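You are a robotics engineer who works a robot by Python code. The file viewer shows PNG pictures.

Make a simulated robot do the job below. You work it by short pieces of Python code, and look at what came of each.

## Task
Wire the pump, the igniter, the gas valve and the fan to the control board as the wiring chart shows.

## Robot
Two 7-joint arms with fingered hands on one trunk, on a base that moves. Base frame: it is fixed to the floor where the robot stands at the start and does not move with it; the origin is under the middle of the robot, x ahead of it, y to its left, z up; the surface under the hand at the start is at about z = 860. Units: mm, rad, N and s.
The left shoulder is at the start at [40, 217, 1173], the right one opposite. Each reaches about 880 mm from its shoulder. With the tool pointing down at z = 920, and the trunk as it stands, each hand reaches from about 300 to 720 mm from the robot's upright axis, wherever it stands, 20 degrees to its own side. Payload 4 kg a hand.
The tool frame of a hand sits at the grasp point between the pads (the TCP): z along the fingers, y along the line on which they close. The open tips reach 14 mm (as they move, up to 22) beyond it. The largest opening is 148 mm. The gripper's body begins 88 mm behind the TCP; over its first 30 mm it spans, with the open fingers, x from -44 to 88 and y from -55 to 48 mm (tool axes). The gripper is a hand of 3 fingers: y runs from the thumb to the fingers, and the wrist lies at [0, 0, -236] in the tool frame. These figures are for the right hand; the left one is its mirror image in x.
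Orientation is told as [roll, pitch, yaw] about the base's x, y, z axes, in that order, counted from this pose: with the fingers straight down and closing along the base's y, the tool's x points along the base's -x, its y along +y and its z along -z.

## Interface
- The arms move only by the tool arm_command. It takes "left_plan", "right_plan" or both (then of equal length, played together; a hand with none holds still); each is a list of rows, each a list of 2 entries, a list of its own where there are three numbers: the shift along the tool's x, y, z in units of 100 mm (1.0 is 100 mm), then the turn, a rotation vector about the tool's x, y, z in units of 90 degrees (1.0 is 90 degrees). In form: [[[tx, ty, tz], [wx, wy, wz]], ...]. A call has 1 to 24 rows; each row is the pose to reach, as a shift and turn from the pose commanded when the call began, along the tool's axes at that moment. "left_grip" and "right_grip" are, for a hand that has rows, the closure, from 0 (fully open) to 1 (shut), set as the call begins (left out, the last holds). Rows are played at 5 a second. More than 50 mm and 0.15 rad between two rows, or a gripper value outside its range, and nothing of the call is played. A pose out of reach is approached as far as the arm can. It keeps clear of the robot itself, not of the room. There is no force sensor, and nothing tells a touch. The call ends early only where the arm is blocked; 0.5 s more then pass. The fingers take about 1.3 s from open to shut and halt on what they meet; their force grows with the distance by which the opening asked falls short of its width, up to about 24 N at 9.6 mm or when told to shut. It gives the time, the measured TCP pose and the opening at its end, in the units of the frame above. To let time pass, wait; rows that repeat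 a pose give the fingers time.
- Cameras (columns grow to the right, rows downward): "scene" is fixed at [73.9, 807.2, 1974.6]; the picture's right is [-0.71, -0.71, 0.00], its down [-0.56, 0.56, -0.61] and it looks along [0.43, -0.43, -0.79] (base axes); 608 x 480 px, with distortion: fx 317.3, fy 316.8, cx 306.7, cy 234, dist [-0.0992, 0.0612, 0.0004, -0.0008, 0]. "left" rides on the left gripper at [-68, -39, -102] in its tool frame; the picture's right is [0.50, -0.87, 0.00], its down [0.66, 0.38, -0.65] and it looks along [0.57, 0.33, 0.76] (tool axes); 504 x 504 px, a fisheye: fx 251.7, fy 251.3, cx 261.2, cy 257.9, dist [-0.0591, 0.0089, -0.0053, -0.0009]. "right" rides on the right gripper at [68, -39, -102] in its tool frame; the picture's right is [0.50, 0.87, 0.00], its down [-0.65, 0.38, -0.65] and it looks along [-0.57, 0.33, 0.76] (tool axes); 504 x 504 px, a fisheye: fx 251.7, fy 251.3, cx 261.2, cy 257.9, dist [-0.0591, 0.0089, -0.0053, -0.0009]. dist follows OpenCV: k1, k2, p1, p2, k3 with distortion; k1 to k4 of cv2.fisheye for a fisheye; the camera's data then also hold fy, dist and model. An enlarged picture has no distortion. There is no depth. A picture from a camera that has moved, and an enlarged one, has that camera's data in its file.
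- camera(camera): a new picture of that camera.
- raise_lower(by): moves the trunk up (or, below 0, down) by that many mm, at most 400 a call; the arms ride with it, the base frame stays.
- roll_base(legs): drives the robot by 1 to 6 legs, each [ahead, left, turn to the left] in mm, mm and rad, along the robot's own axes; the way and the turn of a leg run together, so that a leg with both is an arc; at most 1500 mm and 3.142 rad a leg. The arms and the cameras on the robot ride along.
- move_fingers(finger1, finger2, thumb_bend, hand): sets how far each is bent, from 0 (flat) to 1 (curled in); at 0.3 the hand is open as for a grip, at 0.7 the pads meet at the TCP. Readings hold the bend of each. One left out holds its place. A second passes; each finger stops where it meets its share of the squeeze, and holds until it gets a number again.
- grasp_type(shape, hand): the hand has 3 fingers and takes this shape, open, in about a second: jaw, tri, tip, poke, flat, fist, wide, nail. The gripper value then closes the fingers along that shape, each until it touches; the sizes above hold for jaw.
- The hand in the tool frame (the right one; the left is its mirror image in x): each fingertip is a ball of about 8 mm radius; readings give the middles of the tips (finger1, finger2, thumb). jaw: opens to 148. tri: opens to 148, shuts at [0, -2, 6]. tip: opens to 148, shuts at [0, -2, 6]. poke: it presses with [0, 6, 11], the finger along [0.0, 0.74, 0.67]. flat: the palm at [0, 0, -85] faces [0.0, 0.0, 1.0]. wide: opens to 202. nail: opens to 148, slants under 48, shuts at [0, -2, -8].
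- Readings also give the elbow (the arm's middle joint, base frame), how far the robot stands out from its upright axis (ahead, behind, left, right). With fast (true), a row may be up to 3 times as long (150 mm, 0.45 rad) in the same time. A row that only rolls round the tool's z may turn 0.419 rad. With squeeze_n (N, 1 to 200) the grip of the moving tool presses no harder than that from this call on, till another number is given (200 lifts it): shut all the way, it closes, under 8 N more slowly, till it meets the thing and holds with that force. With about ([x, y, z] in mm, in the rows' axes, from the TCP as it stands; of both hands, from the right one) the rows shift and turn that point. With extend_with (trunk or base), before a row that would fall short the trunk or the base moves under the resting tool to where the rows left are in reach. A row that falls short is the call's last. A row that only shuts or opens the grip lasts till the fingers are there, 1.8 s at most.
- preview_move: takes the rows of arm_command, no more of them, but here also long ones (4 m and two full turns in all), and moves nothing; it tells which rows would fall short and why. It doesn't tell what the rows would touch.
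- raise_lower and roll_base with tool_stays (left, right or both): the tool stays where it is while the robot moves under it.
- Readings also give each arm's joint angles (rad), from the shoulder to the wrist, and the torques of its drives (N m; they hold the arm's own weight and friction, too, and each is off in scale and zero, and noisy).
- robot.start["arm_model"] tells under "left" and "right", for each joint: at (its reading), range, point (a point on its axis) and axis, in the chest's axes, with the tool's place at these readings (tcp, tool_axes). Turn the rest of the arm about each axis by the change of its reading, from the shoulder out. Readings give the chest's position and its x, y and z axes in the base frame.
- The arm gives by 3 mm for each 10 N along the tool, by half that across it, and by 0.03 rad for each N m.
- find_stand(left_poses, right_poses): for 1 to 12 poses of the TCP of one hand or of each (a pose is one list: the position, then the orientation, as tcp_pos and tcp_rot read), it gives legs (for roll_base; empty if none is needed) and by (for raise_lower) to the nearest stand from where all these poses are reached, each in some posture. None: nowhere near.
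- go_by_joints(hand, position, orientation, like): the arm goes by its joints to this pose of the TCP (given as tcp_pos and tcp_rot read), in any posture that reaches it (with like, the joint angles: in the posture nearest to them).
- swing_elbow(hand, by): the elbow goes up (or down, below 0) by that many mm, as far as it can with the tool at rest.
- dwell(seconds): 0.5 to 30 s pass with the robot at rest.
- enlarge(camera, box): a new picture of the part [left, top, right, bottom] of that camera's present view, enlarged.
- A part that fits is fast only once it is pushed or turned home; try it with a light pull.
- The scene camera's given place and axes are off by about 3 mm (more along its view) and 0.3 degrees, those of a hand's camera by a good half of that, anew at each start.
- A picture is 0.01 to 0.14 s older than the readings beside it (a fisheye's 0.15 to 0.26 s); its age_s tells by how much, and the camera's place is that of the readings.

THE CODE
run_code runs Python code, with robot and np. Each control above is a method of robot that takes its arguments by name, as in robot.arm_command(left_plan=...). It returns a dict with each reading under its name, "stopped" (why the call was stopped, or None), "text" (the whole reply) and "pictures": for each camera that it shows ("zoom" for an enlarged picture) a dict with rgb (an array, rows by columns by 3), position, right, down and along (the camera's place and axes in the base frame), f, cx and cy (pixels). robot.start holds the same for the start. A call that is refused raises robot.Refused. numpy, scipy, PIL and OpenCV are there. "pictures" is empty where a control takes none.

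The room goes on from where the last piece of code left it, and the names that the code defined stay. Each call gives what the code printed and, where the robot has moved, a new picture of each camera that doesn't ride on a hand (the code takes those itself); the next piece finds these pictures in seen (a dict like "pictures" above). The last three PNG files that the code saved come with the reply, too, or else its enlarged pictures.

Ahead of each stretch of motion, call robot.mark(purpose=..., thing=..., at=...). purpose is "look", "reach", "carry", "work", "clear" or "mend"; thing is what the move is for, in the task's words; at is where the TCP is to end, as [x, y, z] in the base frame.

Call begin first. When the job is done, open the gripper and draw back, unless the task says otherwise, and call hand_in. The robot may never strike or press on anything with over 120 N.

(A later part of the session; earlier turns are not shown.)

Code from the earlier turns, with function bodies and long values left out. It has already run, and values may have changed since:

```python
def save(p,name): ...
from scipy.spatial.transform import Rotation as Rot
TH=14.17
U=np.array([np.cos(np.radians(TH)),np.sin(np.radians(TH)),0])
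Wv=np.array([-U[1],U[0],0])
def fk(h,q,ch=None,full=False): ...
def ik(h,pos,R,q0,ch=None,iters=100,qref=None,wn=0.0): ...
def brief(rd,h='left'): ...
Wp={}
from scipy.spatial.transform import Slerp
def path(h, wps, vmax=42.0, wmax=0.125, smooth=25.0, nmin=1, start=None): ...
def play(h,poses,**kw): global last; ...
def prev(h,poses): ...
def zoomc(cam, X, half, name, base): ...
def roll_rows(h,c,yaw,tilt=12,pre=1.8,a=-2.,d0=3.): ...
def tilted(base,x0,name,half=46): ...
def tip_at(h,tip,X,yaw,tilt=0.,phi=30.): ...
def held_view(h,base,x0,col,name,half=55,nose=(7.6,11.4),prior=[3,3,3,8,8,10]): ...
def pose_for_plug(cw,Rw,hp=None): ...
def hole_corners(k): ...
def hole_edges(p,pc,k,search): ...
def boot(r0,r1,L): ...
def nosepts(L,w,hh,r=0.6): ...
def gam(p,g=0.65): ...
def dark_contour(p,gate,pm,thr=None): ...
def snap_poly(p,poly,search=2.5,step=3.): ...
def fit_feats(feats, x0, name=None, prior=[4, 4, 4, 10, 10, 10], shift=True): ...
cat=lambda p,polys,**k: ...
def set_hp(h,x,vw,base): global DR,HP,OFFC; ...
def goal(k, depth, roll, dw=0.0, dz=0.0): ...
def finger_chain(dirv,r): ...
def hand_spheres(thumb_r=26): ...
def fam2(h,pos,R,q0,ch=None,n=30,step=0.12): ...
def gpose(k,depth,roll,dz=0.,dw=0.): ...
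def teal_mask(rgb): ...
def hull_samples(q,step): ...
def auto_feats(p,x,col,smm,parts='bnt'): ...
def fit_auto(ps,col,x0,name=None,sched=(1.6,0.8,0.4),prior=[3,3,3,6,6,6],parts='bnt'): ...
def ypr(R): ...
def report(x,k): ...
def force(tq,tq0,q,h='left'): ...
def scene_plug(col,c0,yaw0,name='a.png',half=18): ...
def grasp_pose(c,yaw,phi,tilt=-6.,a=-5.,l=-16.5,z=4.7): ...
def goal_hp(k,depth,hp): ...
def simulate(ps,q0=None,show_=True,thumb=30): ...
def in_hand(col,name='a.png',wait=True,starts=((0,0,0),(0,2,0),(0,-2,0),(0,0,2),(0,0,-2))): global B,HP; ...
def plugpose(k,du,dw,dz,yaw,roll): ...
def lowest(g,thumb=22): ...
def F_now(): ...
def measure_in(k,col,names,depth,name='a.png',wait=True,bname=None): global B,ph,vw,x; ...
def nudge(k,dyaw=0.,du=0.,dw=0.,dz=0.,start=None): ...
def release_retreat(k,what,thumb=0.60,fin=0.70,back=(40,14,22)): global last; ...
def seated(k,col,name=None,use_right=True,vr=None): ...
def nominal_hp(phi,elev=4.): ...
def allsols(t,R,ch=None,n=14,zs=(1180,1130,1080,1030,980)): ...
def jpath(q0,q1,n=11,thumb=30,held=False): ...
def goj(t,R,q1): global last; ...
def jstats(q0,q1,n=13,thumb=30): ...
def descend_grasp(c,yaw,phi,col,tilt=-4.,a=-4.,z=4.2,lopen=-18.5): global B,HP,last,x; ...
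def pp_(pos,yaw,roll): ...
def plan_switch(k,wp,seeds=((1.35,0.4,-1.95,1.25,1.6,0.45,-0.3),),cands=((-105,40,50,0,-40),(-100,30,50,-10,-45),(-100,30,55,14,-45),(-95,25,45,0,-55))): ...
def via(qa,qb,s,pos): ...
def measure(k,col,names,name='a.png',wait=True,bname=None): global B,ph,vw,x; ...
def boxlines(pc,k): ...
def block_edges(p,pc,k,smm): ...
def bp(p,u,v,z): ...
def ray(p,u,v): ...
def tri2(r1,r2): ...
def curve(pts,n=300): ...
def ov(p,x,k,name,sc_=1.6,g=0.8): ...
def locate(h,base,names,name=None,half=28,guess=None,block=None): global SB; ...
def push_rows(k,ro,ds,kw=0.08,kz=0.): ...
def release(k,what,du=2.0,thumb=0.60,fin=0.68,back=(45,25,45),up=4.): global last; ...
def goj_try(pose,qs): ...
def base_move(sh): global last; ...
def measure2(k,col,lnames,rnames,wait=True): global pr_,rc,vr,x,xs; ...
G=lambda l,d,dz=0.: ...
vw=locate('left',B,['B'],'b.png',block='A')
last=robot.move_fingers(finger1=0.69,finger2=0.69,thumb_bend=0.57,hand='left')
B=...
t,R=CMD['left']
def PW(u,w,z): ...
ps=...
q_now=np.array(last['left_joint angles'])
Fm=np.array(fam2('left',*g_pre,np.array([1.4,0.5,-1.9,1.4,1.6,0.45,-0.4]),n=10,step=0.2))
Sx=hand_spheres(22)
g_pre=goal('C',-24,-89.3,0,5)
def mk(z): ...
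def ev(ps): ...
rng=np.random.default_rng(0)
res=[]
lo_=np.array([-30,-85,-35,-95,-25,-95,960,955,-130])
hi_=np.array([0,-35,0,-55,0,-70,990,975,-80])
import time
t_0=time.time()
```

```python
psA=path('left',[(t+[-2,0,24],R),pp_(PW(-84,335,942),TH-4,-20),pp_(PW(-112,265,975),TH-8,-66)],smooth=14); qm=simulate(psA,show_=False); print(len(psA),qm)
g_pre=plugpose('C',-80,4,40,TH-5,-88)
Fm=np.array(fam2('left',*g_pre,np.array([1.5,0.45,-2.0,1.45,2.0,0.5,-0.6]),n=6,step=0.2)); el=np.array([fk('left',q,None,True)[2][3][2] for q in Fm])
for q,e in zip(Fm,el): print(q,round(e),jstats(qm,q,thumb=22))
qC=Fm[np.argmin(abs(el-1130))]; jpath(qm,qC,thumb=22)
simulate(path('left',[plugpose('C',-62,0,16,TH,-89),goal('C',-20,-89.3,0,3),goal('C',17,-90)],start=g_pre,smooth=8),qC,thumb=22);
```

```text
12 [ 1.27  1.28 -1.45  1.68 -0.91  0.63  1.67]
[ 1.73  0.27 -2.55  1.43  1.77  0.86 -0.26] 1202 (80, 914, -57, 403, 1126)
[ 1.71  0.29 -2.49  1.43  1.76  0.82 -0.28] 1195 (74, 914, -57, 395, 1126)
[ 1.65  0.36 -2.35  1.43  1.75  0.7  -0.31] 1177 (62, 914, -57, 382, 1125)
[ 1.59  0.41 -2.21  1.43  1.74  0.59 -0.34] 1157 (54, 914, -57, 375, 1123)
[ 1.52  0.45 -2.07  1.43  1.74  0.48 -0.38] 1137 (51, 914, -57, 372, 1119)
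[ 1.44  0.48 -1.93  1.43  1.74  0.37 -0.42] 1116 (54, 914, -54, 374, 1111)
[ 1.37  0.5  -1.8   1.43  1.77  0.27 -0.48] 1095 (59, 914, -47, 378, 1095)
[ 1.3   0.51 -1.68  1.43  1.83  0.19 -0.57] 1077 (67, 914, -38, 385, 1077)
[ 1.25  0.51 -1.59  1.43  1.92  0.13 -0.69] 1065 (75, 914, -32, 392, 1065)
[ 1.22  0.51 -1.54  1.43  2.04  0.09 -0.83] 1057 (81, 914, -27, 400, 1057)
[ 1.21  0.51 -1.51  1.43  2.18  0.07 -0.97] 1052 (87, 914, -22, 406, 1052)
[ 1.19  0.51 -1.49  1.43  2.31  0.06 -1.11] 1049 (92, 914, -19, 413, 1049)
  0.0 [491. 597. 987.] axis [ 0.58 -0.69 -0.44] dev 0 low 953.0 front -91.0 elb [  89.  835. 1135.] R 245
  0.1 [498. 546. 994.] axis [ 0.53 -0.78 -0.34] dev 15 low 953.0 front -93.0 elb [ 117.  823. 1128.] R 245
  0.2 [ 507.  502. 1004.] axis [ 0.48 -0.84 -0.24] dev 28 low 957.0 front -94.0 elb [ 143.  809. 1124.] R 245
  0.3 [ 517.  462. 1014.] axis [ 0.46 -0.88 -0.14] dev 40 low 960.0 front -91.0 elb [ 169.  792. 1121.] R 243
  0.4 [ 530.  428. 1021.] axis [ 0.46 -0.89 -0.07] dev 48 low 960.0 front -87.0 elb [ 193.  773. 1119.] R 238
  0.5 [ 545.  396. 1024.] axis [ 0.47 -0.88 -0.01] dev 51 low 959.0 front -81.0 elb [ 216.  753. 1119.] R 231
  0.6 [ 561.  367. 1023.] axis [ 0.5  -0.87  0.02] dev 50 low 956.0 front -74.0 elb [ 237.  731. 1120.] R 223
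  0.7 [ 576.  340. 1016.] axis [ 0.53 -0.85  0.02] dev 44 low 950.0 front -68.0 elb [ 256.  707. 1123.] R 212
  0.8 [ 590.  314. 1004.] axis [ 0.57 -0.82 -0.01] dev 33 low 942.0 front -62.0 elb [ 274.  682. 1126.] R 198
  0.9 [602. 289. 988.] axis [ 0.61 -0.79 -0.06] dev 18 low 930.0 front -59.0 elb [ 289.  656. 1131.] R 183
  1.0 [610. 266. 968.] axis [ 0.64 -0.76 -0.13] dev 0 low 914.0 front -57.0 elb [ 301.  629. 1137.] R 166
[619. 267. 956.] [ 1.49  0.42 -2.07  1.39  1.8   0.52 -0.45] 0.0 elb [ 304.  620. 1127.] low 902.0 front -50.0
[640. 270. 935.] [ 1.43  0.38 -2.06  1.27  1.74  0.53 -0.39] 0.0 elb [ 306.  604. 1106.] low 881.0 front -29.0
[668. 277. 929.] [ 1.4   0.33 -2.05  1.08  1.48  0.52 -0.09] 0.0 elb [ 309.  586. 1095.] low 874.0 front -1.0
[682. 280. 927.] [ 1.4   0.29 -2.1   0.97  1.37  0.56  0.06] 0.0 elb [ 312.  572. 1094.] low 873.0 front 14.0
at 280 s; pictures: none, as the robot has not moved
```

```python
robot.mark(purpose='carry',thing='red plug to socket C of the control board',at=list(map(float,goal('C',-3,-90)[0])))
if play('left',psA):
    brief(last); q0=np.array(last['left_joint angles'])
    qs=[Fm[np.argmin(abs(el-z))] for z in (1137,1116,1157)]; print([jstats(q0,q,thumb=22) for q in qs])
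    if goj_try(g_pre,qs):
        x=in_hand('red'); print(x,last['left_bend']); save(B,'b.png')
        x=measure('C','red',['B','C','E'],wait=False)
        rc=robot.camera(camera='right')['pictures']['right']; save(zoomc('right',Wp['A']-100*U+30*Wv,120,None,rc),'c.png')
```

```text
None t 282.5 [492.3, 599.9, 984.8] [1.103, 0.222, -2.546] q [1.227, 1.29, -1.398, 1.682, -0.935, 0.63, 1.676] elb [84.7, 837.5, 1135.7] tips [[-6.7, 3.4, 4.5], [5.8, 2.9, 4.1], [0.0, -22.8, 8.5]] tq [11.59, 3.53, 8.23, 0.37, 0.36, -0.26, -0.14] chest [-71.8, 279.2, 1175.0]
[(51, 920, -55, 375, 1119), (53, 920, -53, 376, 1112), (55, 920, -55, 378, 1123)]
None t 287.0 [611.9, 265.5, 966.9] [1.445, 0.033, -2.453] q [1.494, 0.469, -2.018, 1.449, 1.768, 0.438, -0.431] elb [297.7, 636.9, 1133.7] tips [[-6.7, 3.4, 4.5], [5.8, 2.9, 4.1], [0.0, -22.8, 8.5]] tq [20.5, -1.18, 7.55, -0.84, -0.21, 0.88, -0.08] chest [-71.2, 277.7, 1169.0]
fit [617.25 258.48 957.32   9.37  -0.84 -87.42] sd [0.26 0.1  0.04 0.13 0.11 0.36] sh [] n 223 med 0.46 out 0
   pts [83, 41, 99]
HP [ 0.16 -8.91 12.02] hand axis in plug frame [ 0.5   0.1  -0.86]
tips in plug frame [[-9.1, -13.0, 2.0], [1.5, -12.5, 8.7], [-2.6, 13.5, 4.1]]
[617.25 258.48 957.32   9.37  -0.84 -87.42] [0.71, 0.71, 0.64]
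locate [-1.77  1.07 -0.98 -0.43  0.02 -0.48] sd [0.84 0.51 0.42 1.22 1.92 1.88] {'B': 0, 'C': 3, 'E': 48} block 4 med 0.24
fit [616.49 259.05 955.03   9.26  -0.9  -87.56] sd [0.26 0.1  0.04 0.13 0.1  0.36] sh [] n 225 med 0.51 out 0
   pts [85, 42, 98]
nose tip [-55.99  -1.91  41.23] yaw -4.95 pitch -0.9 roll -87.56
true-cmd [-0.53  0.78 -2.32] plug in hand [ 0.09 -8.9  12.01] was [ 0.16 -8.91 12.02] tq [21.26, -0.64, 6.76, -0.61, -0.17, 0.77, -0.1] elbow [297.7, 636.9, 1133.7]
at 288 s; pictures: scene, b.png, a.png, c.png
```

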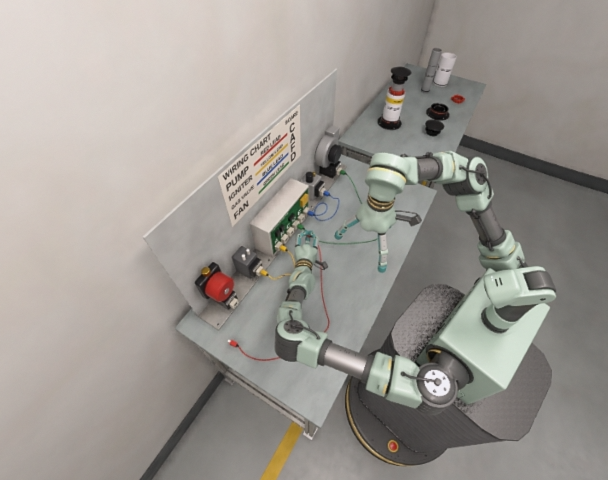

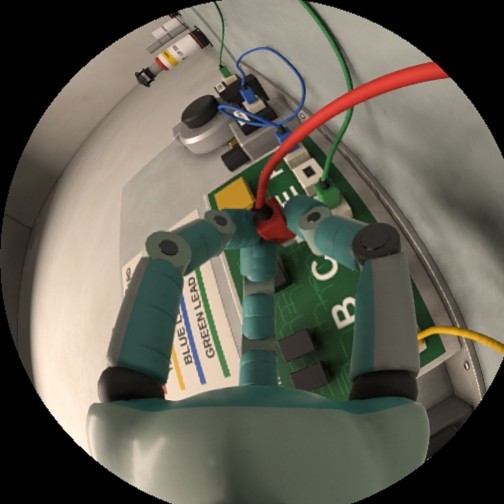

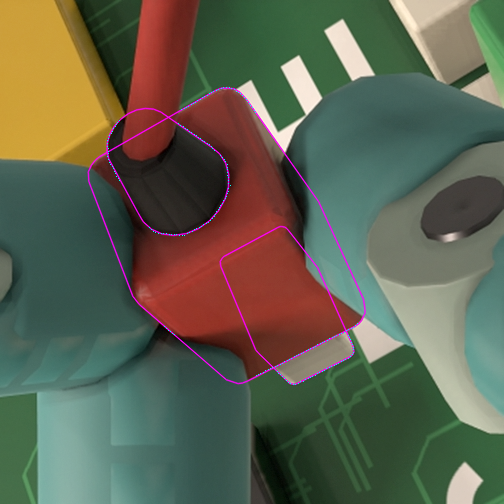

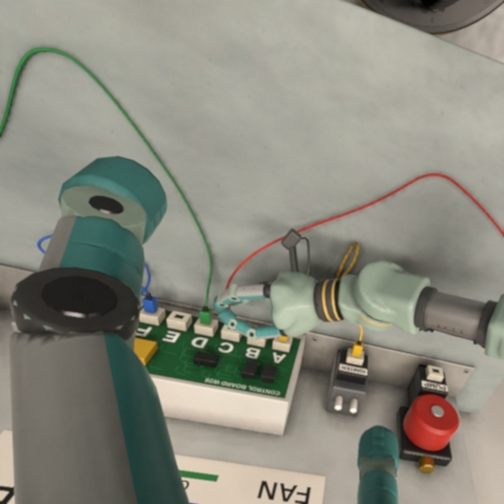

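```python
set_hp('left',x,vw,B); RO=-89.3
ps=path('left',[goal('C',-38,RO,0,10),goal('C',-24,RO,0,2),goal('C',-14,RO)],vmax=18,smooth=6); simulate(ps,thumb=22)
play('left',ps); brief(last); vr=None
xs=measure2('C','red',['B','C','E'],['E','PUMP','C','B'])
save(zoomc('right',Wp['A']-35*U,22,None,rc),'b.png')
```

```text
[613. 267. 961.] [ 1.47  0.46 -2.02  1.42  1.77  0.46 -0.44] 0.0 elb [ 301.  631. 1123.] low 908.0 front -54.0
[620. 269. 949.] [ 1.44  0.44 -2.02  1.39  1.8   0.49 -0.47] 0.0 elb [ 302.  625. 1113.] low 895.0 front -48.0
[631. 272. 935.] [ 1.41  0.42 -2.01  1.33  1.78  0.51 -0.45] 0.0 elb [ 303.  616. 1100.] low 881.0 front -37.0
[643. 275. 928.] [ 1.39  0.4  -1.99  1.25  1.66  0.49 -0.33] 0.0 elb [ 304.  609. 1093.] low 874.0 front -24.0
[650. 276. 927.] [ 1.38  0.38 -2.    1.2   1.6   0.49 -0.26] 0.0 elb [ 305.  604. 1092.] low 872.0 front -17.0
None t 289.3 [652.2, 276.4, 926.4] [1.463, 0.003, -2.364] q [1.377, 0.382, -1.998, 1.204, 1.609, 0.496, -0.274] elb [304.9, 605.0, 1094.9] tips [[-6.7, 3.4, 4.5], [5.8, 2.9, 4.1], [0.0, -22.8, 8.5]] tq [22.22, -1.19, 6.67, -1.05, -0.01, 0.79, -0.11] chest [-71.3, 277.1, 1174.9]
locate [-1.97  0.46 -0.67  1.51  0.6   0.89] sd [0.24 0.27 0.3  0.65 1.84 1.56] {'B': 48, 'C': 29, 'E': 23} block 89 med 0.24
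fit [657.13 269.01 914.41  14.29   0.3  -88.82] sd [0.26 0.07 0.04 0.13 0.12 0.35] sh [] n 234 med 0.54 out 2
   pts [88, 42, 104]
nose tip [-14.06  -0.21   0.13] yaw 0.08 pitch 0.3 roll -88.82
true-cmd [-0.68  0.41 -1.85] plug in hand [ 0.23 -9.11 11.98] was [ 0.1  -8.91 12.01] tq [22.01, -0.62, 6.67, -0.52, -0.12, 0.84, -0.11] elbow [304.9, 605.0, 1094.9]
locate [-1.33  1.94 -1.19  0.53  0.69 -1.22] sd [0.84 0.97 0.74 1.07 1.63 0.89] {'E': 48, 'PUMP': 48, 'C': 27, 'B': 0} block 0 med 0.36
fit [657.21 268.99 914.42  14.32   0.3  -88.83] sd [0.2  0.06 0.04 0.11 0.12 0.35] sh [-0.05  0.03] n 245 med 0.57 out 2
   pts [88, 42, 105, 10]
nose tip [-13.98  -0.24   0.14] yaw 0.11 pitch 0.3 roll -88.83
at 290 s; pictures: scene, c.png, a.png, b.png
```

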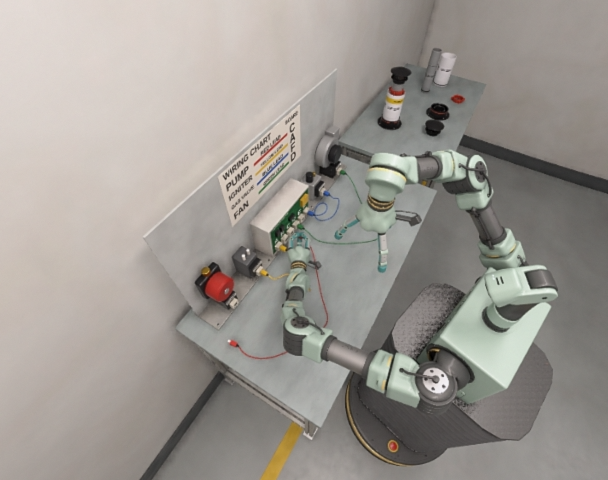

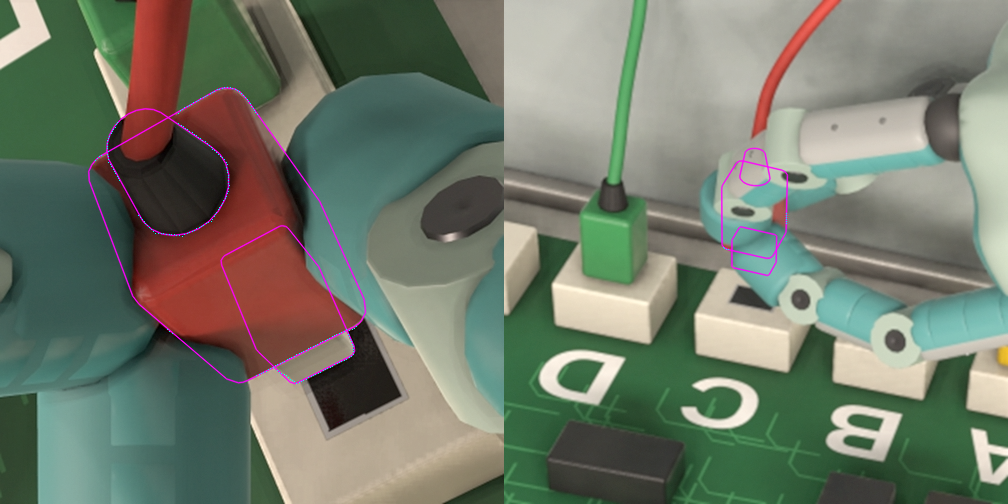

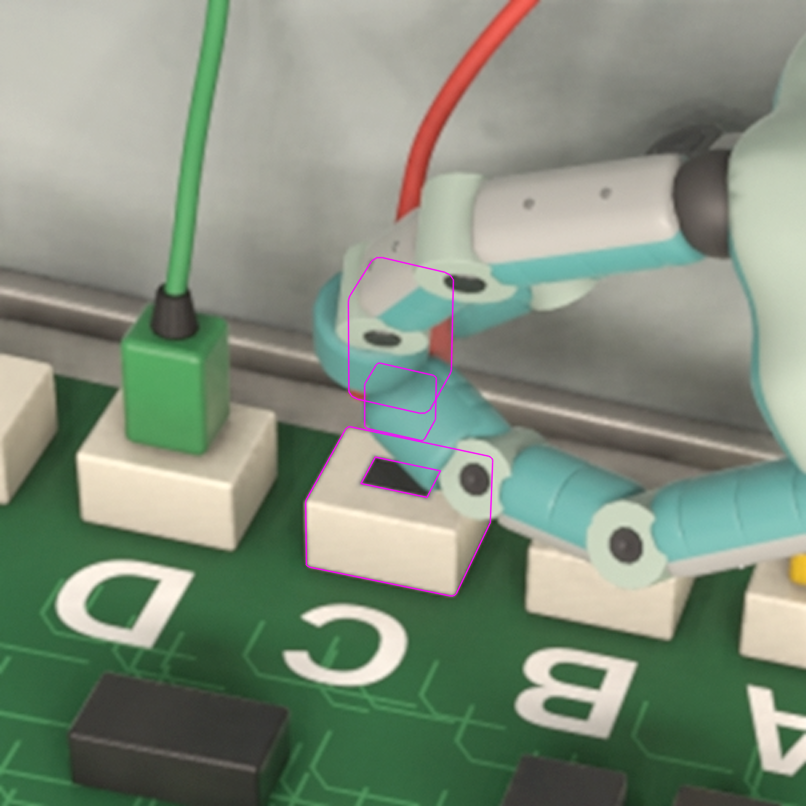

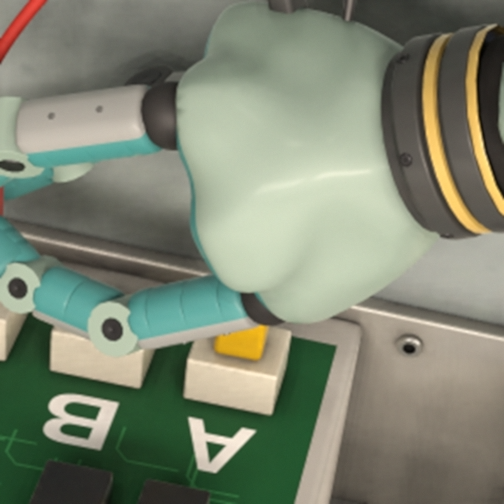

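```python
set_hp('left',xs,vw,B)
play('left',[goal('C',-9.5,RO),goal('C',-5,RO),goal('C',-3,RO)]); brief(last)
xs=measure2('C','red',['B','C','E'],['E','PUMP'])
sc=robot.camera(camera='scene')['pictures']['scene']; save(gam(zoomc('scene',Wp['A']-35*U,20,None,sc),0.8),'a.png')
```

```text
None t 291.1 [661.3, 278.0, 925.6] [1.471, 0.002, -2.364] q [1.377, 0.36, -2.014, 1.136, 1.513, 0.513, -0.161] elb [305.1, 598.1, 1092.7] tips [[-6.7, 3.4, 4.5], [5.8, 2.9, 4.1], [0.0, -22.8, 8.5]] tq [22.21, -0.2, 6.39, -0.8, -0.03, 0.81, -0.1] chest [-71.2, 277.0, 1174.9]
locate [-2.31  0.2  -0.72  1.04  0.61  0.92] sd [0.24 0.25 0.29 0.66 1.88 1.57] {'B': 48, 'C': 16, 'E': 26} block 64 med 0.38
fit [667.78 271.7  914.11  14.44   0.01 -88.95] sd [0.26 0.07 0.04 0.13 0.11 0.37] sh [] n 234 med 0.54 out 1
   pts [88, 42, 104]
nose tip [-3.08 -0.16 -0.05] yaw 0.23 pitch 0.01 roll -88.95
true-cmd [-1.28  0.38 -2.02] plug in hand [ 0.59 -8.92 12.51] was [ 0.25 -9.08 12.07] tq [22.25, -0.26, 6.44, -1.06, -0.09, 0.84, -0.1] elbow [306.6, 597.4, 1095.1]
locate [-1.48  2.1  -1.28  0.46  0.39 -1.27] sd [0.86 1.17 0.74 1.23 1.64 1.07] {'E': 48, 'PUMP': 48} block 0 med 0.36
fit [667.61 271.75 914.09  14.38   0.01 -88.88] sd [0.21 0.06 0.04 0.11 0.11 0.37] sh [ 0.04 -0.08] n 244 med 0.57 out 0
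   pts [86, 42, 105, 11]
nose tip [-3.23 -0.1  -0.07] yaw 0.17 pitch 0.01 roll -88.88
at 292 s; pictures: scene, b.png, c.png, a.png
```

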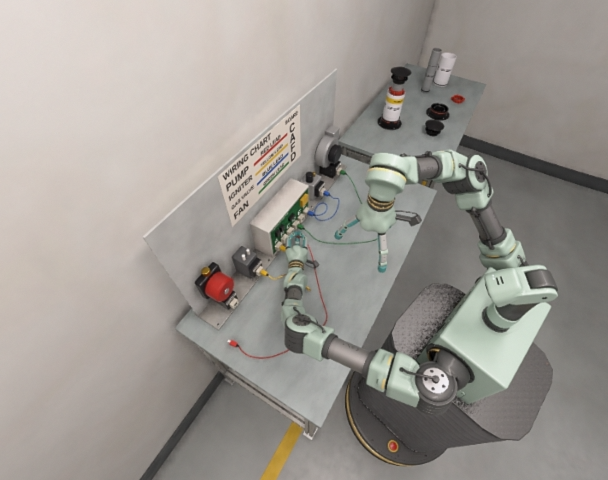

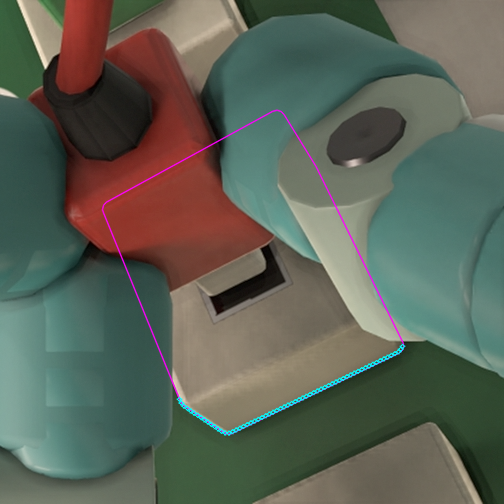

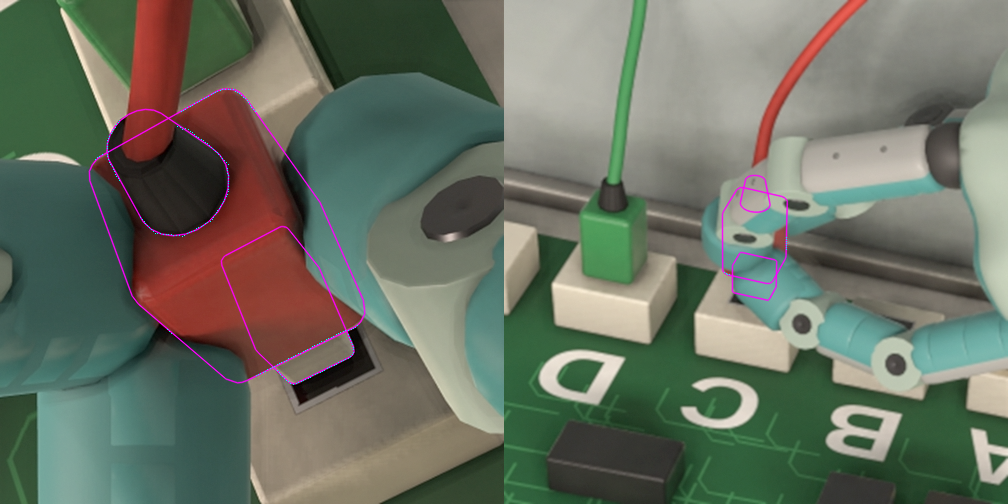

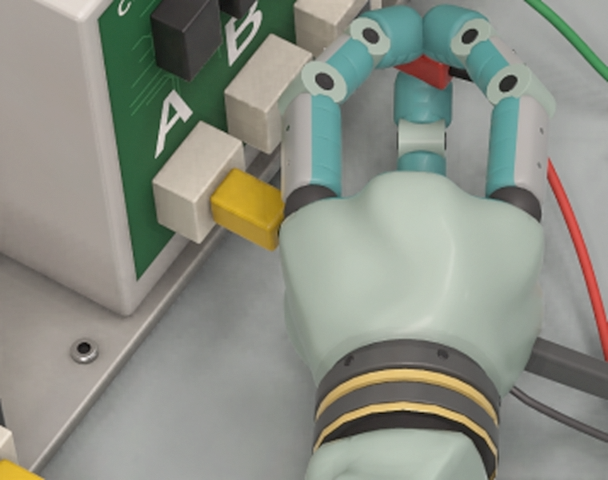

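```python
set_hp('left',xs,vw,B); tq0=np.array(last['left_joint torques'])
robot.mark(purpose='work',thing='red plug into socket C',at=list(map(float,goal('C',16,-90)[0])))
play('left',push_rows('C',RO,(-1.5,0,1.5,3.5,5.5,7.5,9.5,11.3),kw=0.1,kz=0.12)); print(F_now()); brief(last)
x=measure_in('C','red',['B','E'],6,bname='b.png')
```

```text
[ 8.16 -0.47  0.89]
None t 293.6 [670.1, 280.4, 925.6] [1.479, -0.005, -2.373] q [1.384, 0.328, -2.054, 1.056, 1.401, 0.548, -0.014] elb [306.7, 588.2, 1094.9] tips [[-8.4, 1.6, 5.2], [5.6, 2.7, 3.2], [-0.3, -24.7, 7.0]] tq [25.29, 1.71, 6.6, -5.08, 0.56, 1.2, -0.12] chest [-72.8, 277.3, 1174.3]
locate [-1.04  0.22 -1.19  0.42  0.42  0.04] sd [0.27 0.28 0.27 0.68 1.89 1.84] {'B': 47, 'E': 21} block 55 med 0.38
fit [675.68 273.62 913.41  15.51  -2.7  -89.57] sd [0.27 0.07 0.07 0.16 0.27 0.35] sh [] n 212 med 0.46 out 6
   pts [95, 117]
nose tip [5.02 0.19 0.34] yaw 1.3 pitch -2.7 roll -89.57
true-cmd [-6.26 -0.53 -3.01] plug in hand [-0.58 -9.47 11.86] was [ 0.49 -8.94 12.37] F [ 9.98 -1.83 -0.04] elbow [306.7, 588.2, 1094.9]
tips in plug frame [[-9.0, -12.1, 1.3], [2.5, -12.7, 9.7], [-3.5, 14.6, 5.5]]
at 294 s; pictures: scene, b.png, a.png
```

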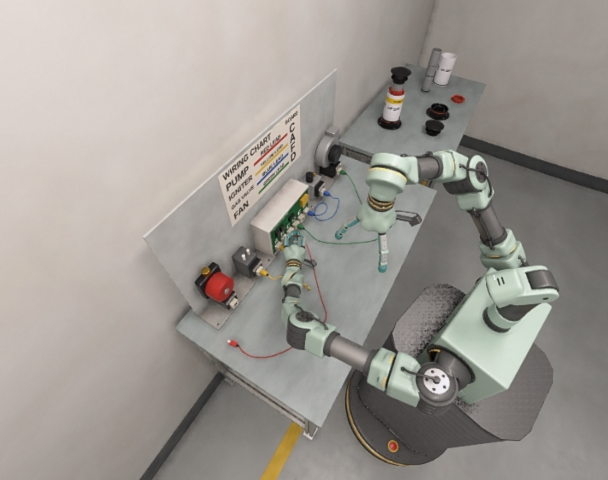

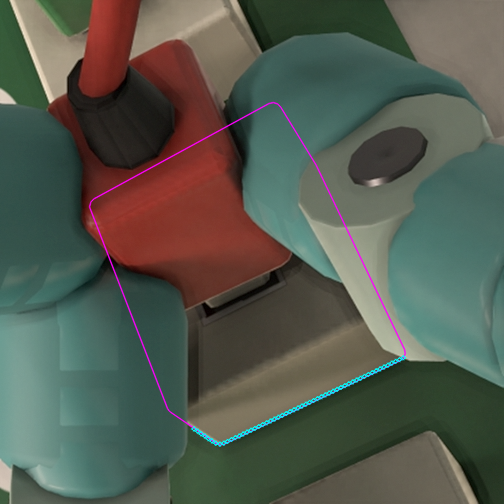

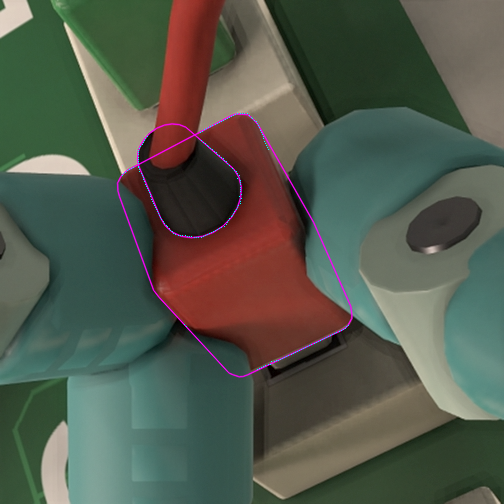

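```python
play('left',[nudge('C',0,*d) for d in ((1.3,0.5,0.7),(2.8,0.8,1.2),(4.3,1.1,1.5),(5.8,1.3,1.7))]); print(F_now()); brief(last)
x=measure_in('C','red',['B','E'],8,bname='b.png'); brief(last)
```

```text
[11.68 -0.79  5.15]
None t 295.4 [675.1, 283.9, 924.3] [1.475, -0.009, -2.376] q [1.389, 0.318, -2.075, 1.023, 1.361, 0.562, 0.049] elb [308.7, 584.2, 1097.0] tips [[-6.2, 8.2, 4.5], [6.2, 6.8, 4.6], [-0.5, -20.0, 7.2]] tq [28.86, 3.1, 9.21, -6.14, 1.08, 1.97, -0.26] chest [-71.9, 277.7, 1173.8]
locate [-1.7   0.71 -2.16  0.4   0.66  0.13] sd [0.27 0.26 0.26 0.69 1.9  1.78] {'B': 48, 'E': 22} block 43 med 0.29
fit [680.18 276.06 915.82  10.45   4.91 -88.51] sd [0.37 0.1  0.06 0.18 0.36 0.43] sh [] n 189 med 0.32 out 0
   pts [81, 108]
nose tip [ 9.88 -0.58 -0.3 ] yaw -3.76 pitch 4.91 roll -88.51
true-cmd [-6.56 -0.31 -5.88] plug in hand [-1.13 -5.88 11.51] was [ 0.49 -8.94 12.37] F [10.44 -1.14  4.76] elbow [308.7, 584.2, 1097.0]
tips in plug frame [[-9.0, -11.1, 1.4], [1.6, -11.5, 10.1], [-1.8, 15.0, 5.2]]
None t 296.0 [675.4, 283.9, 923.9] [1.476, -0.009, -2.374] q [1.389, 0.318, -2.075, 1.021, 1.361, 0.56, 0.049] elb [308.7, 584.2, 1097.0] tips [[-7.3, 5.4, 5.1], [6.3, 5.1, 3.7], [-0.5, -21.1, 6.6]] tq [29.02, 2.32, 8.74, -5.85, 0.83, 1.87, -0.17] chest [-71.9, 277.6, 1173.8]
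at 296 s; pictures: scene, b.png, a.png
```

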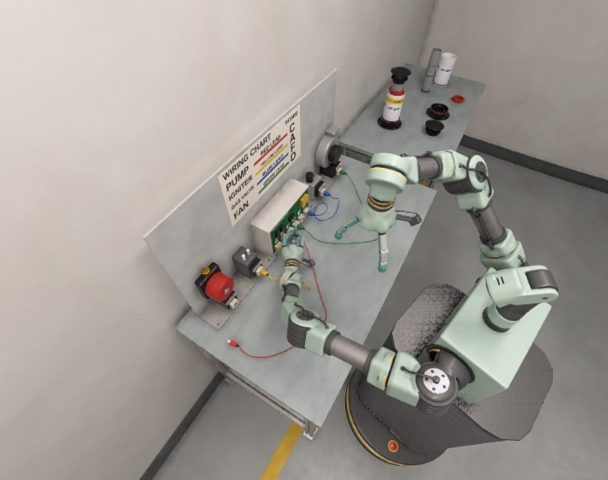

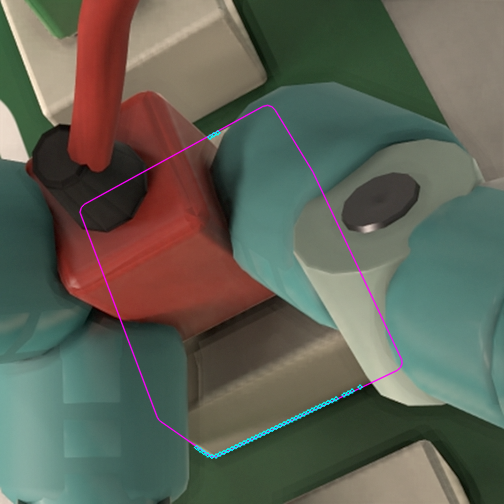

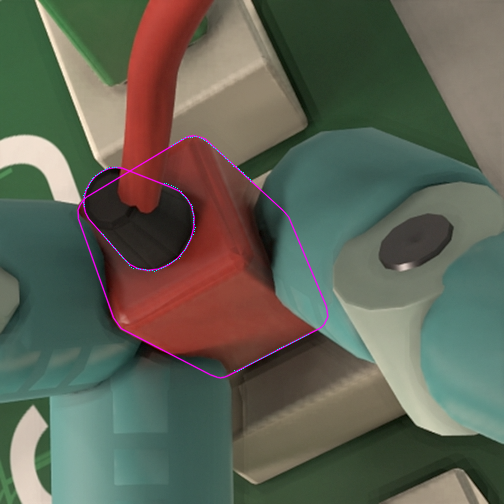

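```python
play('left',[nudge('C',0,*d) for d in ((0.5,-0.5,-1.5),(1.2,-1.0,-3.0),(2.2,-1.3,-4.0))]); print(F_now()); brief(last)
x=measure_in('C','red',['B','E'],10,bname='b.png'); brief(last)
```

```text
[12.26 -2.42 -1.99]
None t 297.1 [676.2, 284.5, 927.1] [1.484, -0.009, -2.375] q [1.386, 0.307, -2.08, 0.998, 1.342, 0.576, 0.07] elb [311.0, 576.5, 1094.0] tips [[-6.9, 2.2, 5.5], [5.7, 2.9, 3.8], [0.1, -24.3, 7.7]] tq [24.2, 1.93, 5.9, -6.17, 0.8, 0.54, -0.2] chest [-73.5, 277.5, 1173.2]
locate [-1.74  1.57 -2.03 -0.14  0.42  0.02] sd [0.26 0.26 0.26 0.69 1.91 1.76] {'B': 48, 'E': 21} block 48 med 0.41
fit [679.88 276.01 913.78  11.21  -4.36 -90.73] sd [0.29 0.08 0.06 0.15 0.2  0.34] sh [] n 229 med 0.69 out 9
   pts [117, 112]
nose tip [ 9.61 -0.25  1.37] yaw -3.0 pitch -4.36 roll -90.73
true-cmd [-7.39  0.53 -0.46] plug in hand [-2.32 -9.56 10.49] was [ 0.49 -8.94 12.37] F [13.68 -3.71 -2.83] elbow [311.3, 579.6, 1092.3]
tips in plug frame [[-6.5, -12.3, 0.1], [4.8, -12.7, 9.0], [-1.4, 14.3, 4.8]]
None t 297.6 [676.4, 284.4, 927.0] [1.484, -0.011, -2.375] q [1.386, 0.307, -2.082, 0.995, 1.342, 0.576, 0.072] elb [311.3, 579.6, 1092.3] tips [[-8.5, 1.7, 5.3], [5.7, 2.9, 3.8], [0.1, -24.3, 7.7]] tq [24.05, 2.03, 6.22, -5.88, 0.89, 0.35, -0.26] chest [-73.6, 277.5, 1173.1]
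at 298 s; pictures: scene, b.png, a.png
```

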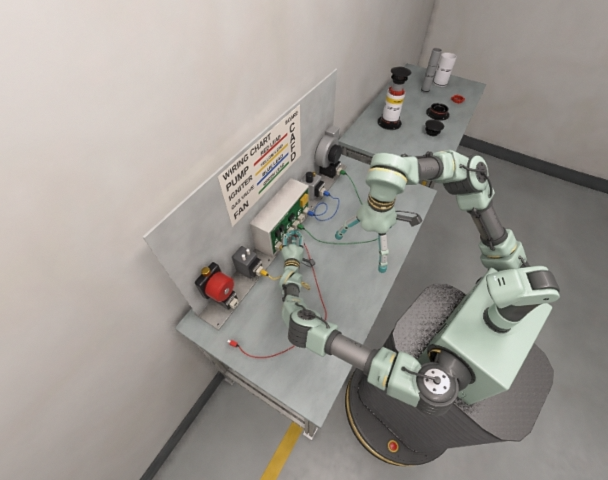

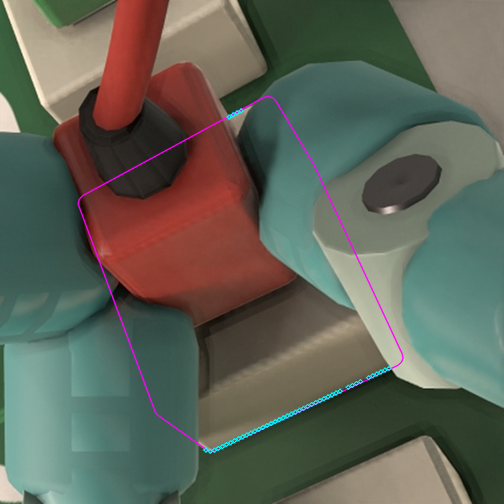

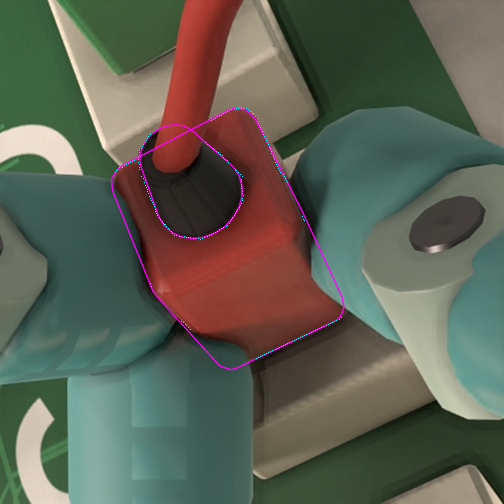

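```python
play('left',[nudge('C',0,*d) for d in ((0,-0.7,0.9),(0,-1.3,1.7))]); print(F_now()); brief(last)
x=measure_in('C','red',['B','E'],10,bname='b.png'); brief(last)
```

```text
[15.46 -6.29 -2.24]
None t 298.2 [676.7, 284.1, 927.1] [1.482, -0.011, -2.374] q [1.386, 0.305, -2.08, 0.997, 1.344, 0.571, 0.072] elb [308.4, 578.2, 1094.6] tips [[-8.5, 1.7, 5.3], [4.4, 2.9, 3.2], [0.1, -24.3, 7.7]] tq [25.86, 1.07, 6.78, -6.06, 0.87, 0.49, -0.15] chest [-73.6, 277.8, 1173.1]
locate [-1.72  1.51 -2.1  -0.5   0.36 -0.08] sd [0.26 0.26 0.26 0.69 1.91 1.77] {'B': 48, 'E': 21} block 44 med 0.42
fit [680.23 275.54 913.55  12.59  -4.39 -90.24] sd [0.28 0.08 0.06 0.15 0.19 0.32] sh [] n 233 med 0.71 out 3
   pts [120, 113]
nose tip [ 9.86 -0.24  1.16] yaw -1.62 pitch -4.39 roll -90.24
true-cmd [-7.03  1.28 -2.03] plug in hand [-2.45 -9.9  10.47] was [ 0.49 -8.94 12.37] F [13.99 -5.11 -1.6 ] elbow [308.4, 578.2, 1094.6]
tips in plug frame [[-6.3, -12.6, 0.3], [3.7, -13.1, 8.8], [-1.1, 14.1, 4.8]]
None t 298.7 [677.6, 283.4, 926.5] [1.482, -0.009, -2.374] q [1.386, 0.305, -2.079, 0.997, 1.346, 0.569, 0.07] elb [308.4, 578.2, 1094.6] tips [[-8.5, 1.7, 5.3], [4.4, 2.9, 3.2], [0.1, -24.3, 7.7]] tq [25.56, 1.78, 7.33, -5.11, 0.92, 0.57, -0.24] chest [-73.5, 277.8, 1173.1]
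at 299 s; pictures: scene, b.png, a.png
```

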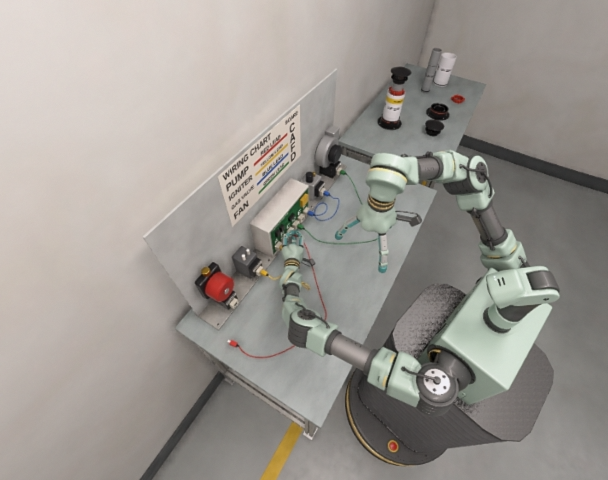

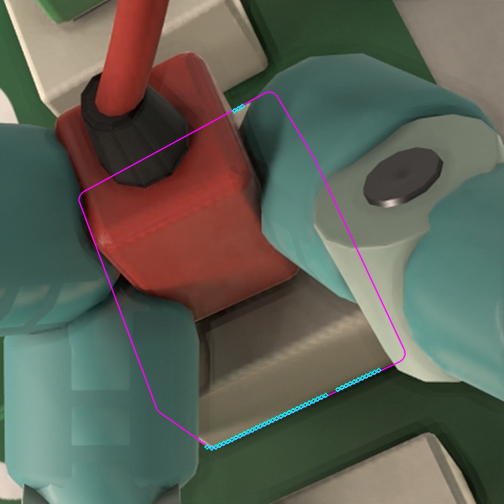

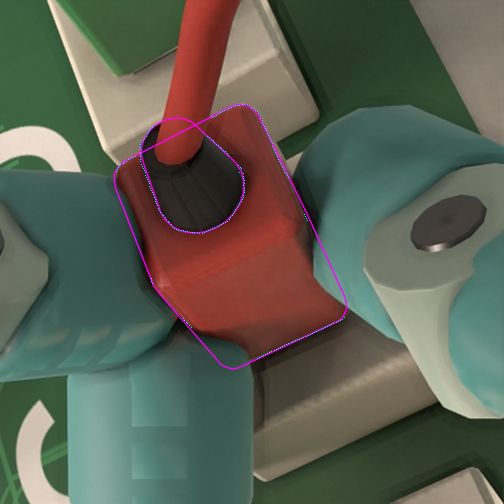

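```python
play('left',[nudge('C',0,*d) for d in ((0,0,1.2),(0,0,2.2))]); print(F_now()); brief(last)
x=measure_in('C','red',['B','E'],10,bname='b.png'); brief(last)
```

```text
[13.43 -4.46  0.5 ]
None t 299.3 [677.7, 283.4, 926.7] [1.48, -0.012, -2.371] q [1.388, 0.309, -2.075, 1.002, 1.351, 0.564, 0.066] elb [310.5, 579.4, 1095.5] tips [[-8.5, 1.7, 5.3], [3.6, 2.6, 2.8], [0.1, -24.3, 7.7]] tq [27.09, 1.75, 7.83, -5.39, 0.91, 1.0, -0.28] chest [-73.0, 277.7, 1173.1]
locate [-1.49  0.44 -1.65  1.09  0.68  0.34] sd [0.26 0.26 0.26 0.68 1.91 1.78] {'B': 48, 'E': 21} block 37 med 0.27
fit [680.46 275.5  913.72  12.63  -3.98 -90.28] sd [0.29 0.08 0.06 0.16 0.2  0.34] sh [] n 231 med 0.71 out 2
   pts [117, 114]
nose tip [10.09 -0.32  1.16] yaw -1.58 pitch -3.98 roll -90.28
true-cmd [-6.7   1.07 -3.66] plug in hand [ -2.45 -10.28  10.38] was [ 0.49 -8.94 12.37] F [12.13 -3.53  1.61] elbow [309.9, 580.1, 1096.2]
tips in plug frame [[-6.2, -12.9, 0.2], [2.9, -13.3, 8.6], [-1.0, 13.7, 4.7]]
None t 299.8 [677.8, 283.3, 926.9] [1.479, -0.012, -2.371] q [1.388, 0.309, -2.075, 1.004, 1.351, 0.562, 0.065] elb [309.9, 580.1, 1096.2] tips [[-8.5, 1.7, 5.3], [3.6, 2.6, 2.8], [0.1, -24.3, 7.7]] tq [27.37, 1.51, 7.8, -5.55, 0.83, 1.25, -0.23] chest [-74.7, 277.0, 1173.9]
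at 300 s; pictures: scene, b.png, a.png
```

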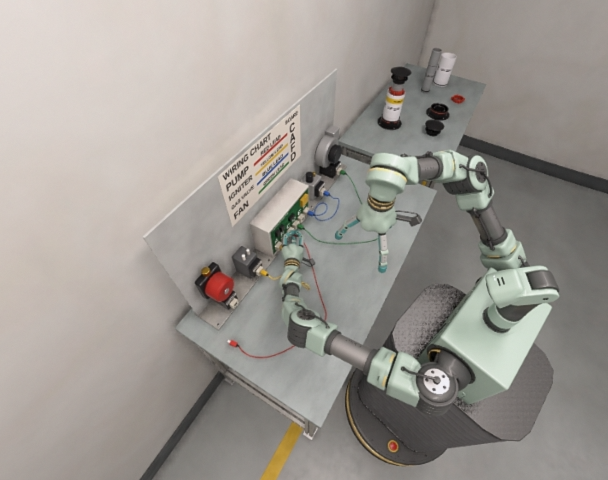

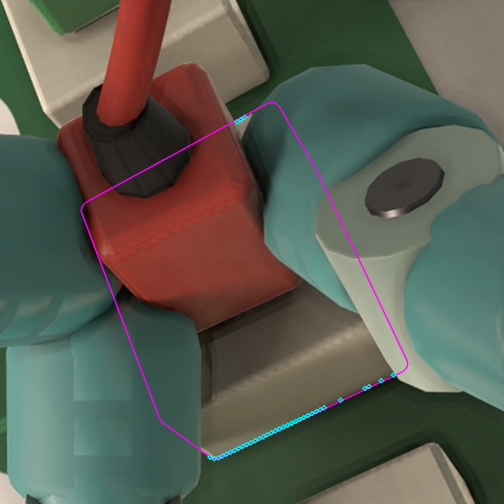

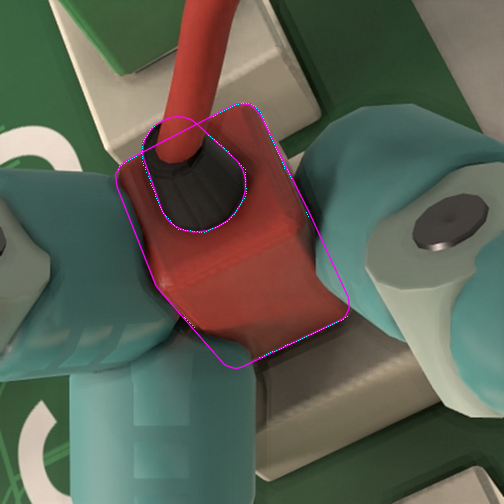

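```python
robot.mark(purpose='work',thing='light pull on the red plug in C',at=list(map(float,nudge('C',0,-10,0.3,-0.8)[0])))
play('left',[nudge('C',0,-3,0.1,-0.2),nudge('C',0,-6,0.2,-0.5),nudge('C',0,-8.5,0.3,-0.7),nudge('C',0,-10,0.3,-0.8)]); print(F_now())
x=measure_in('C','red',['B','E'],10,bname='b.png'); brief(last)
cr2,yr2=scene_plug('red',[506,741],19.7,'c.png',half=18); print(cr2,yr2)
```

```text
[-4.09 -0.09  1.02]
locate [-1.24  0.72 -1.3  -0.01  0.3   0.07] sd [0.26 0.27 0.26 0.69 1.91 1.82] {'B': 47, 'E': 19} block 41 med 0.29
fit [680.32 275.49 913.97  12.43  -1.7  -90.29] sd [0.28 0.07 0.07 0.15 0.26 0.37] sh [] n 217 med 0.6 out 7
   pts [99, 118]
nose tip [ 9.99 -0.37  0.5 ] yaw -1.78 pitch -1.7 roll -90.29
true-cmd [ 1.33  0.87 -2.18] plug in hand [ -1.05 -10.64  11.35] was [ 0.49 -8.94 12.37] F [-4.96  0.57  1.25] elbow [307.5, 587.1, 1094.6]
tips in plug frame [[-8.3, -12.7, 2.5], [2.8, -13.4, 8.2], [-2.1, 13.5, 4.2]]
None t 301.5 [676.2, 283.8, 927.5] [1.484, -0.006, -2.364] q [1.379, 0.332, -2.035, 1.051, 1.401, 0.541, -0.021] elb [307.5, 587.1, 1094.6] tips [[-7.1, 1.1, 3.5], [5.3, 2.3, 4.5], [-0.2, -24.5, 8.2]] tq [21.52, -2.33, 6.03, 0.47, -0.48, 1.1, -0.05] chest [-70.2, 276.8, 1174.3]
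fit [505.74 741.29 867.68  21.94   0.     0.  ] sd [0.06 0.04 0.32] n 138 inl 118 med 0.59
[505.74 741.29 867.68] 21.942990203364474
at 302 s; pictures: scene, b.png, a.png, c.png
```

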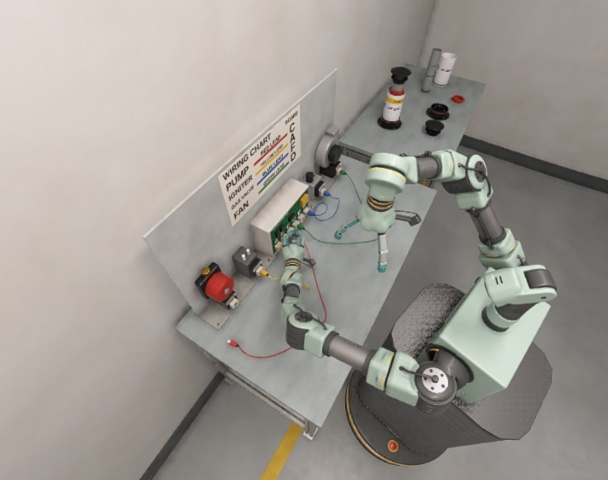

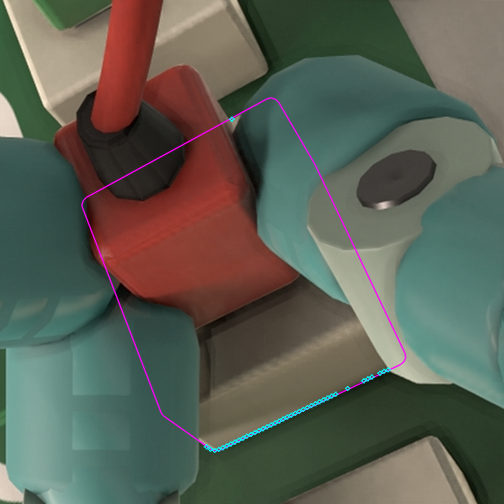

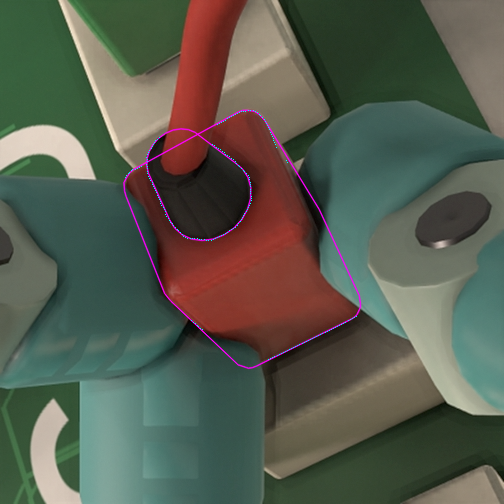

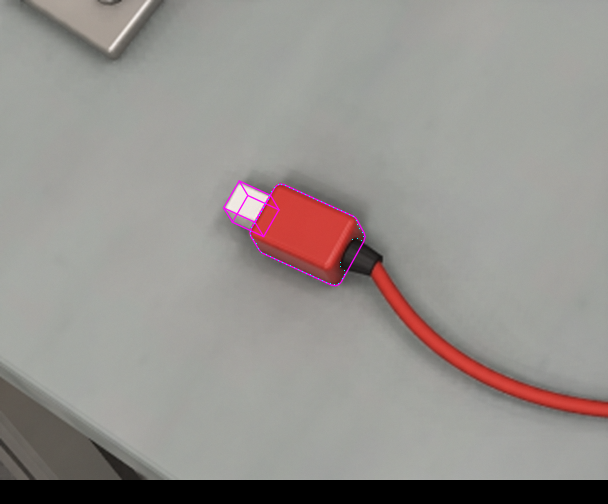

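```python
OFFR=np.array([2.7,-3.5,2.6])
hov=grasp_pose(cr2+OFFR,yr2,30,-4); hov=(hov[0]+[0,0,44],hov[1])
rows=release('C','red plug in C',du=2.5,thumb=0.595,back=(20,36,50))
sl=Slerp([0,1],Rot.from_matrix([rows[-1][1],hov[1]]))
ps=path('left',[(PW(-90,120,988),sl(0.1).as_matrix()),(PW(-90,290,975),sl(0.5).as_matrix()),hov],start=rows[-1],smooth=25); print(len(ps))
qr=simulate(rows,thumb=28); simulate(ps,qr,thumb=28); prev('left',rows+ps)
```

```text
released [[-11.6, 4.0, 5.7], [4.0, 0.8, 2.3], [-0.1, -33.1, 7.8]] [ 0.57 -1.56 -2.18]
18
[672. 285. 932.] [ 1.39  0.34 -2.05  1.05  1.38  0.55  0.01] 0.0 elb [ 309.  587. 1096.] low 873.0 front 6.0
[662. 293. 934.] [ 1.39  0.38 -2.02  1.12  1.42  0.53 -0.06] 0.0 elb [ 304.  603. 1097.] low 875.0 front -2.0
[644. 291. 952.] [ 1.39  0.45 -1.95  1.27  1.58  0.46 -0.26] 0.0 elb [ 298.  625. 1102.] low 893.0 front -20.0
[626. 288. 980.] [ 1.42  0.51 -1.91  1.42  1.83  0.42 -0.51] 0.0 elb [ 292.  645. 1116.] low 921.0 front -37.0
[620. 303. 980.] [ 1.44  0.55 -1.92  1.47  1.84  0.42 -0.52] 0.0 elb [ 286.  658. 1121.] low 922.0 front -40.0
[608. 332. 982.] [ 1.46  0.63 -1.94  1.54  1.84  0.4  -0.53] 0.0 elb [ 273.  684. 1130.] low 925.0 front -45.0
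[592. 369. 984.] [ 1.49  0.73 -1.95  1.62  1.82  0.35 -0.51] 0.0 elb [ 252.  715. 1139.] low 928.0 front -51.0
[577. 405. 985.] [ 1.5   0.83 -1.95  1.68  1.75  0.29 -0.45] 0.0 elb [ 229.  743. 1145.] low 931.0 front -57.0
[562. 442. 987.] [ 1.51  0.93 -1.93  1.72  1.6   0.21 -0.3 ] 0.0 elb [ 202.  769. 1149.] low 935.0 front -62.0
[549. 479. 986.] [ 1.6   1.01 -2.01  1.76  1.36  0.13 -0.04] 0.0 elb [ 181.  787. 1169.] low 939.0 front -65.0
[541. 512. 984.] [ 1.82  1.02 -2.27  1.77  1.18  0.12  0.17] 0.0 elb [ 174.  790. 1209.] low 943.0 front -65.0
[533. 543. 981.] [ 2.03  0.98 -2.54  1.77  1.08  0.15  0.3 ] 0.0 elb [ 170.  785. 1250.] low 944.0 front -65.0
[525. 574. 979.] [ 2.12  1.   -2.55  1.78  0.05  0.1   1.3 ] 33.5 elb [ 157.  790. 1264.] low 943.0 front -65.0
[518. 604. 976.] [ 2.13  1.06 -2.55  1.77 -1.14  0.23  2.33] 0.1 elb [ 140.  802. 1257.] low 942.0 front -65.0
[513. 628. 971.] [ 2.16  1.07 -2.55  1.76 -1.41  0.36  2.47] 0.1 elb [ 135.  804. 1260.] low 939.0 front -64.0
[511. 644. 964.] [ 2.17  1.06 -2.55  1.75 -1.6   0.46  2.56] 0.1 elb [ 138.  801. 1264.] low 935.0 front -61.0
[510. 659. 956.] [ 2.17  1.03 -2.55  1.75 -1.74  0.56  2.61] 0.1 elb [ 145.  797. 1268.] low 930.0 front -58.0
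[509. 674. 949.] [ 2.16  1.   -2.55  1.74 -1.87  0.66  2.63] 0.1 elb [ 153.  791. 1271.] low 925.0 front -56.0
[508. 690. 941.] [ 2.14  0.97 -2.55  1.73 -1.97  0.76  2.65] 0.1 elb [ 162.  784. 1273.] low 920.0 front -53.0
[507. 705. 934.] [ 2.12  0.94 -2.55  1.72 -2.07  0.86  2.65] 0.1 elb [ 172.  777. 1273.] low 914.0 front -50.0
[506. 717. 927.] [ 2.1   0.92 -2.55  1.71 -2.15  0.93  2.64] 0.1 elb [ 181.  771. 1272.] low 908.0 front -48.0
[506. 723. 924.] [ 2.09  0.9  -2.55  1.7  -2.18  0.97  2.64] 0.1 elb [ 185.  768. 1271.] low 904.0 front -46.0
every row is in reach
left fingertips at the last pose, as now bent (base frame): [[501.0, 717.0, 913.0], [510.0, 723.0, 925.0], [497.0, 754.0, 920.0]]
at 304 s; pictures: scene
```

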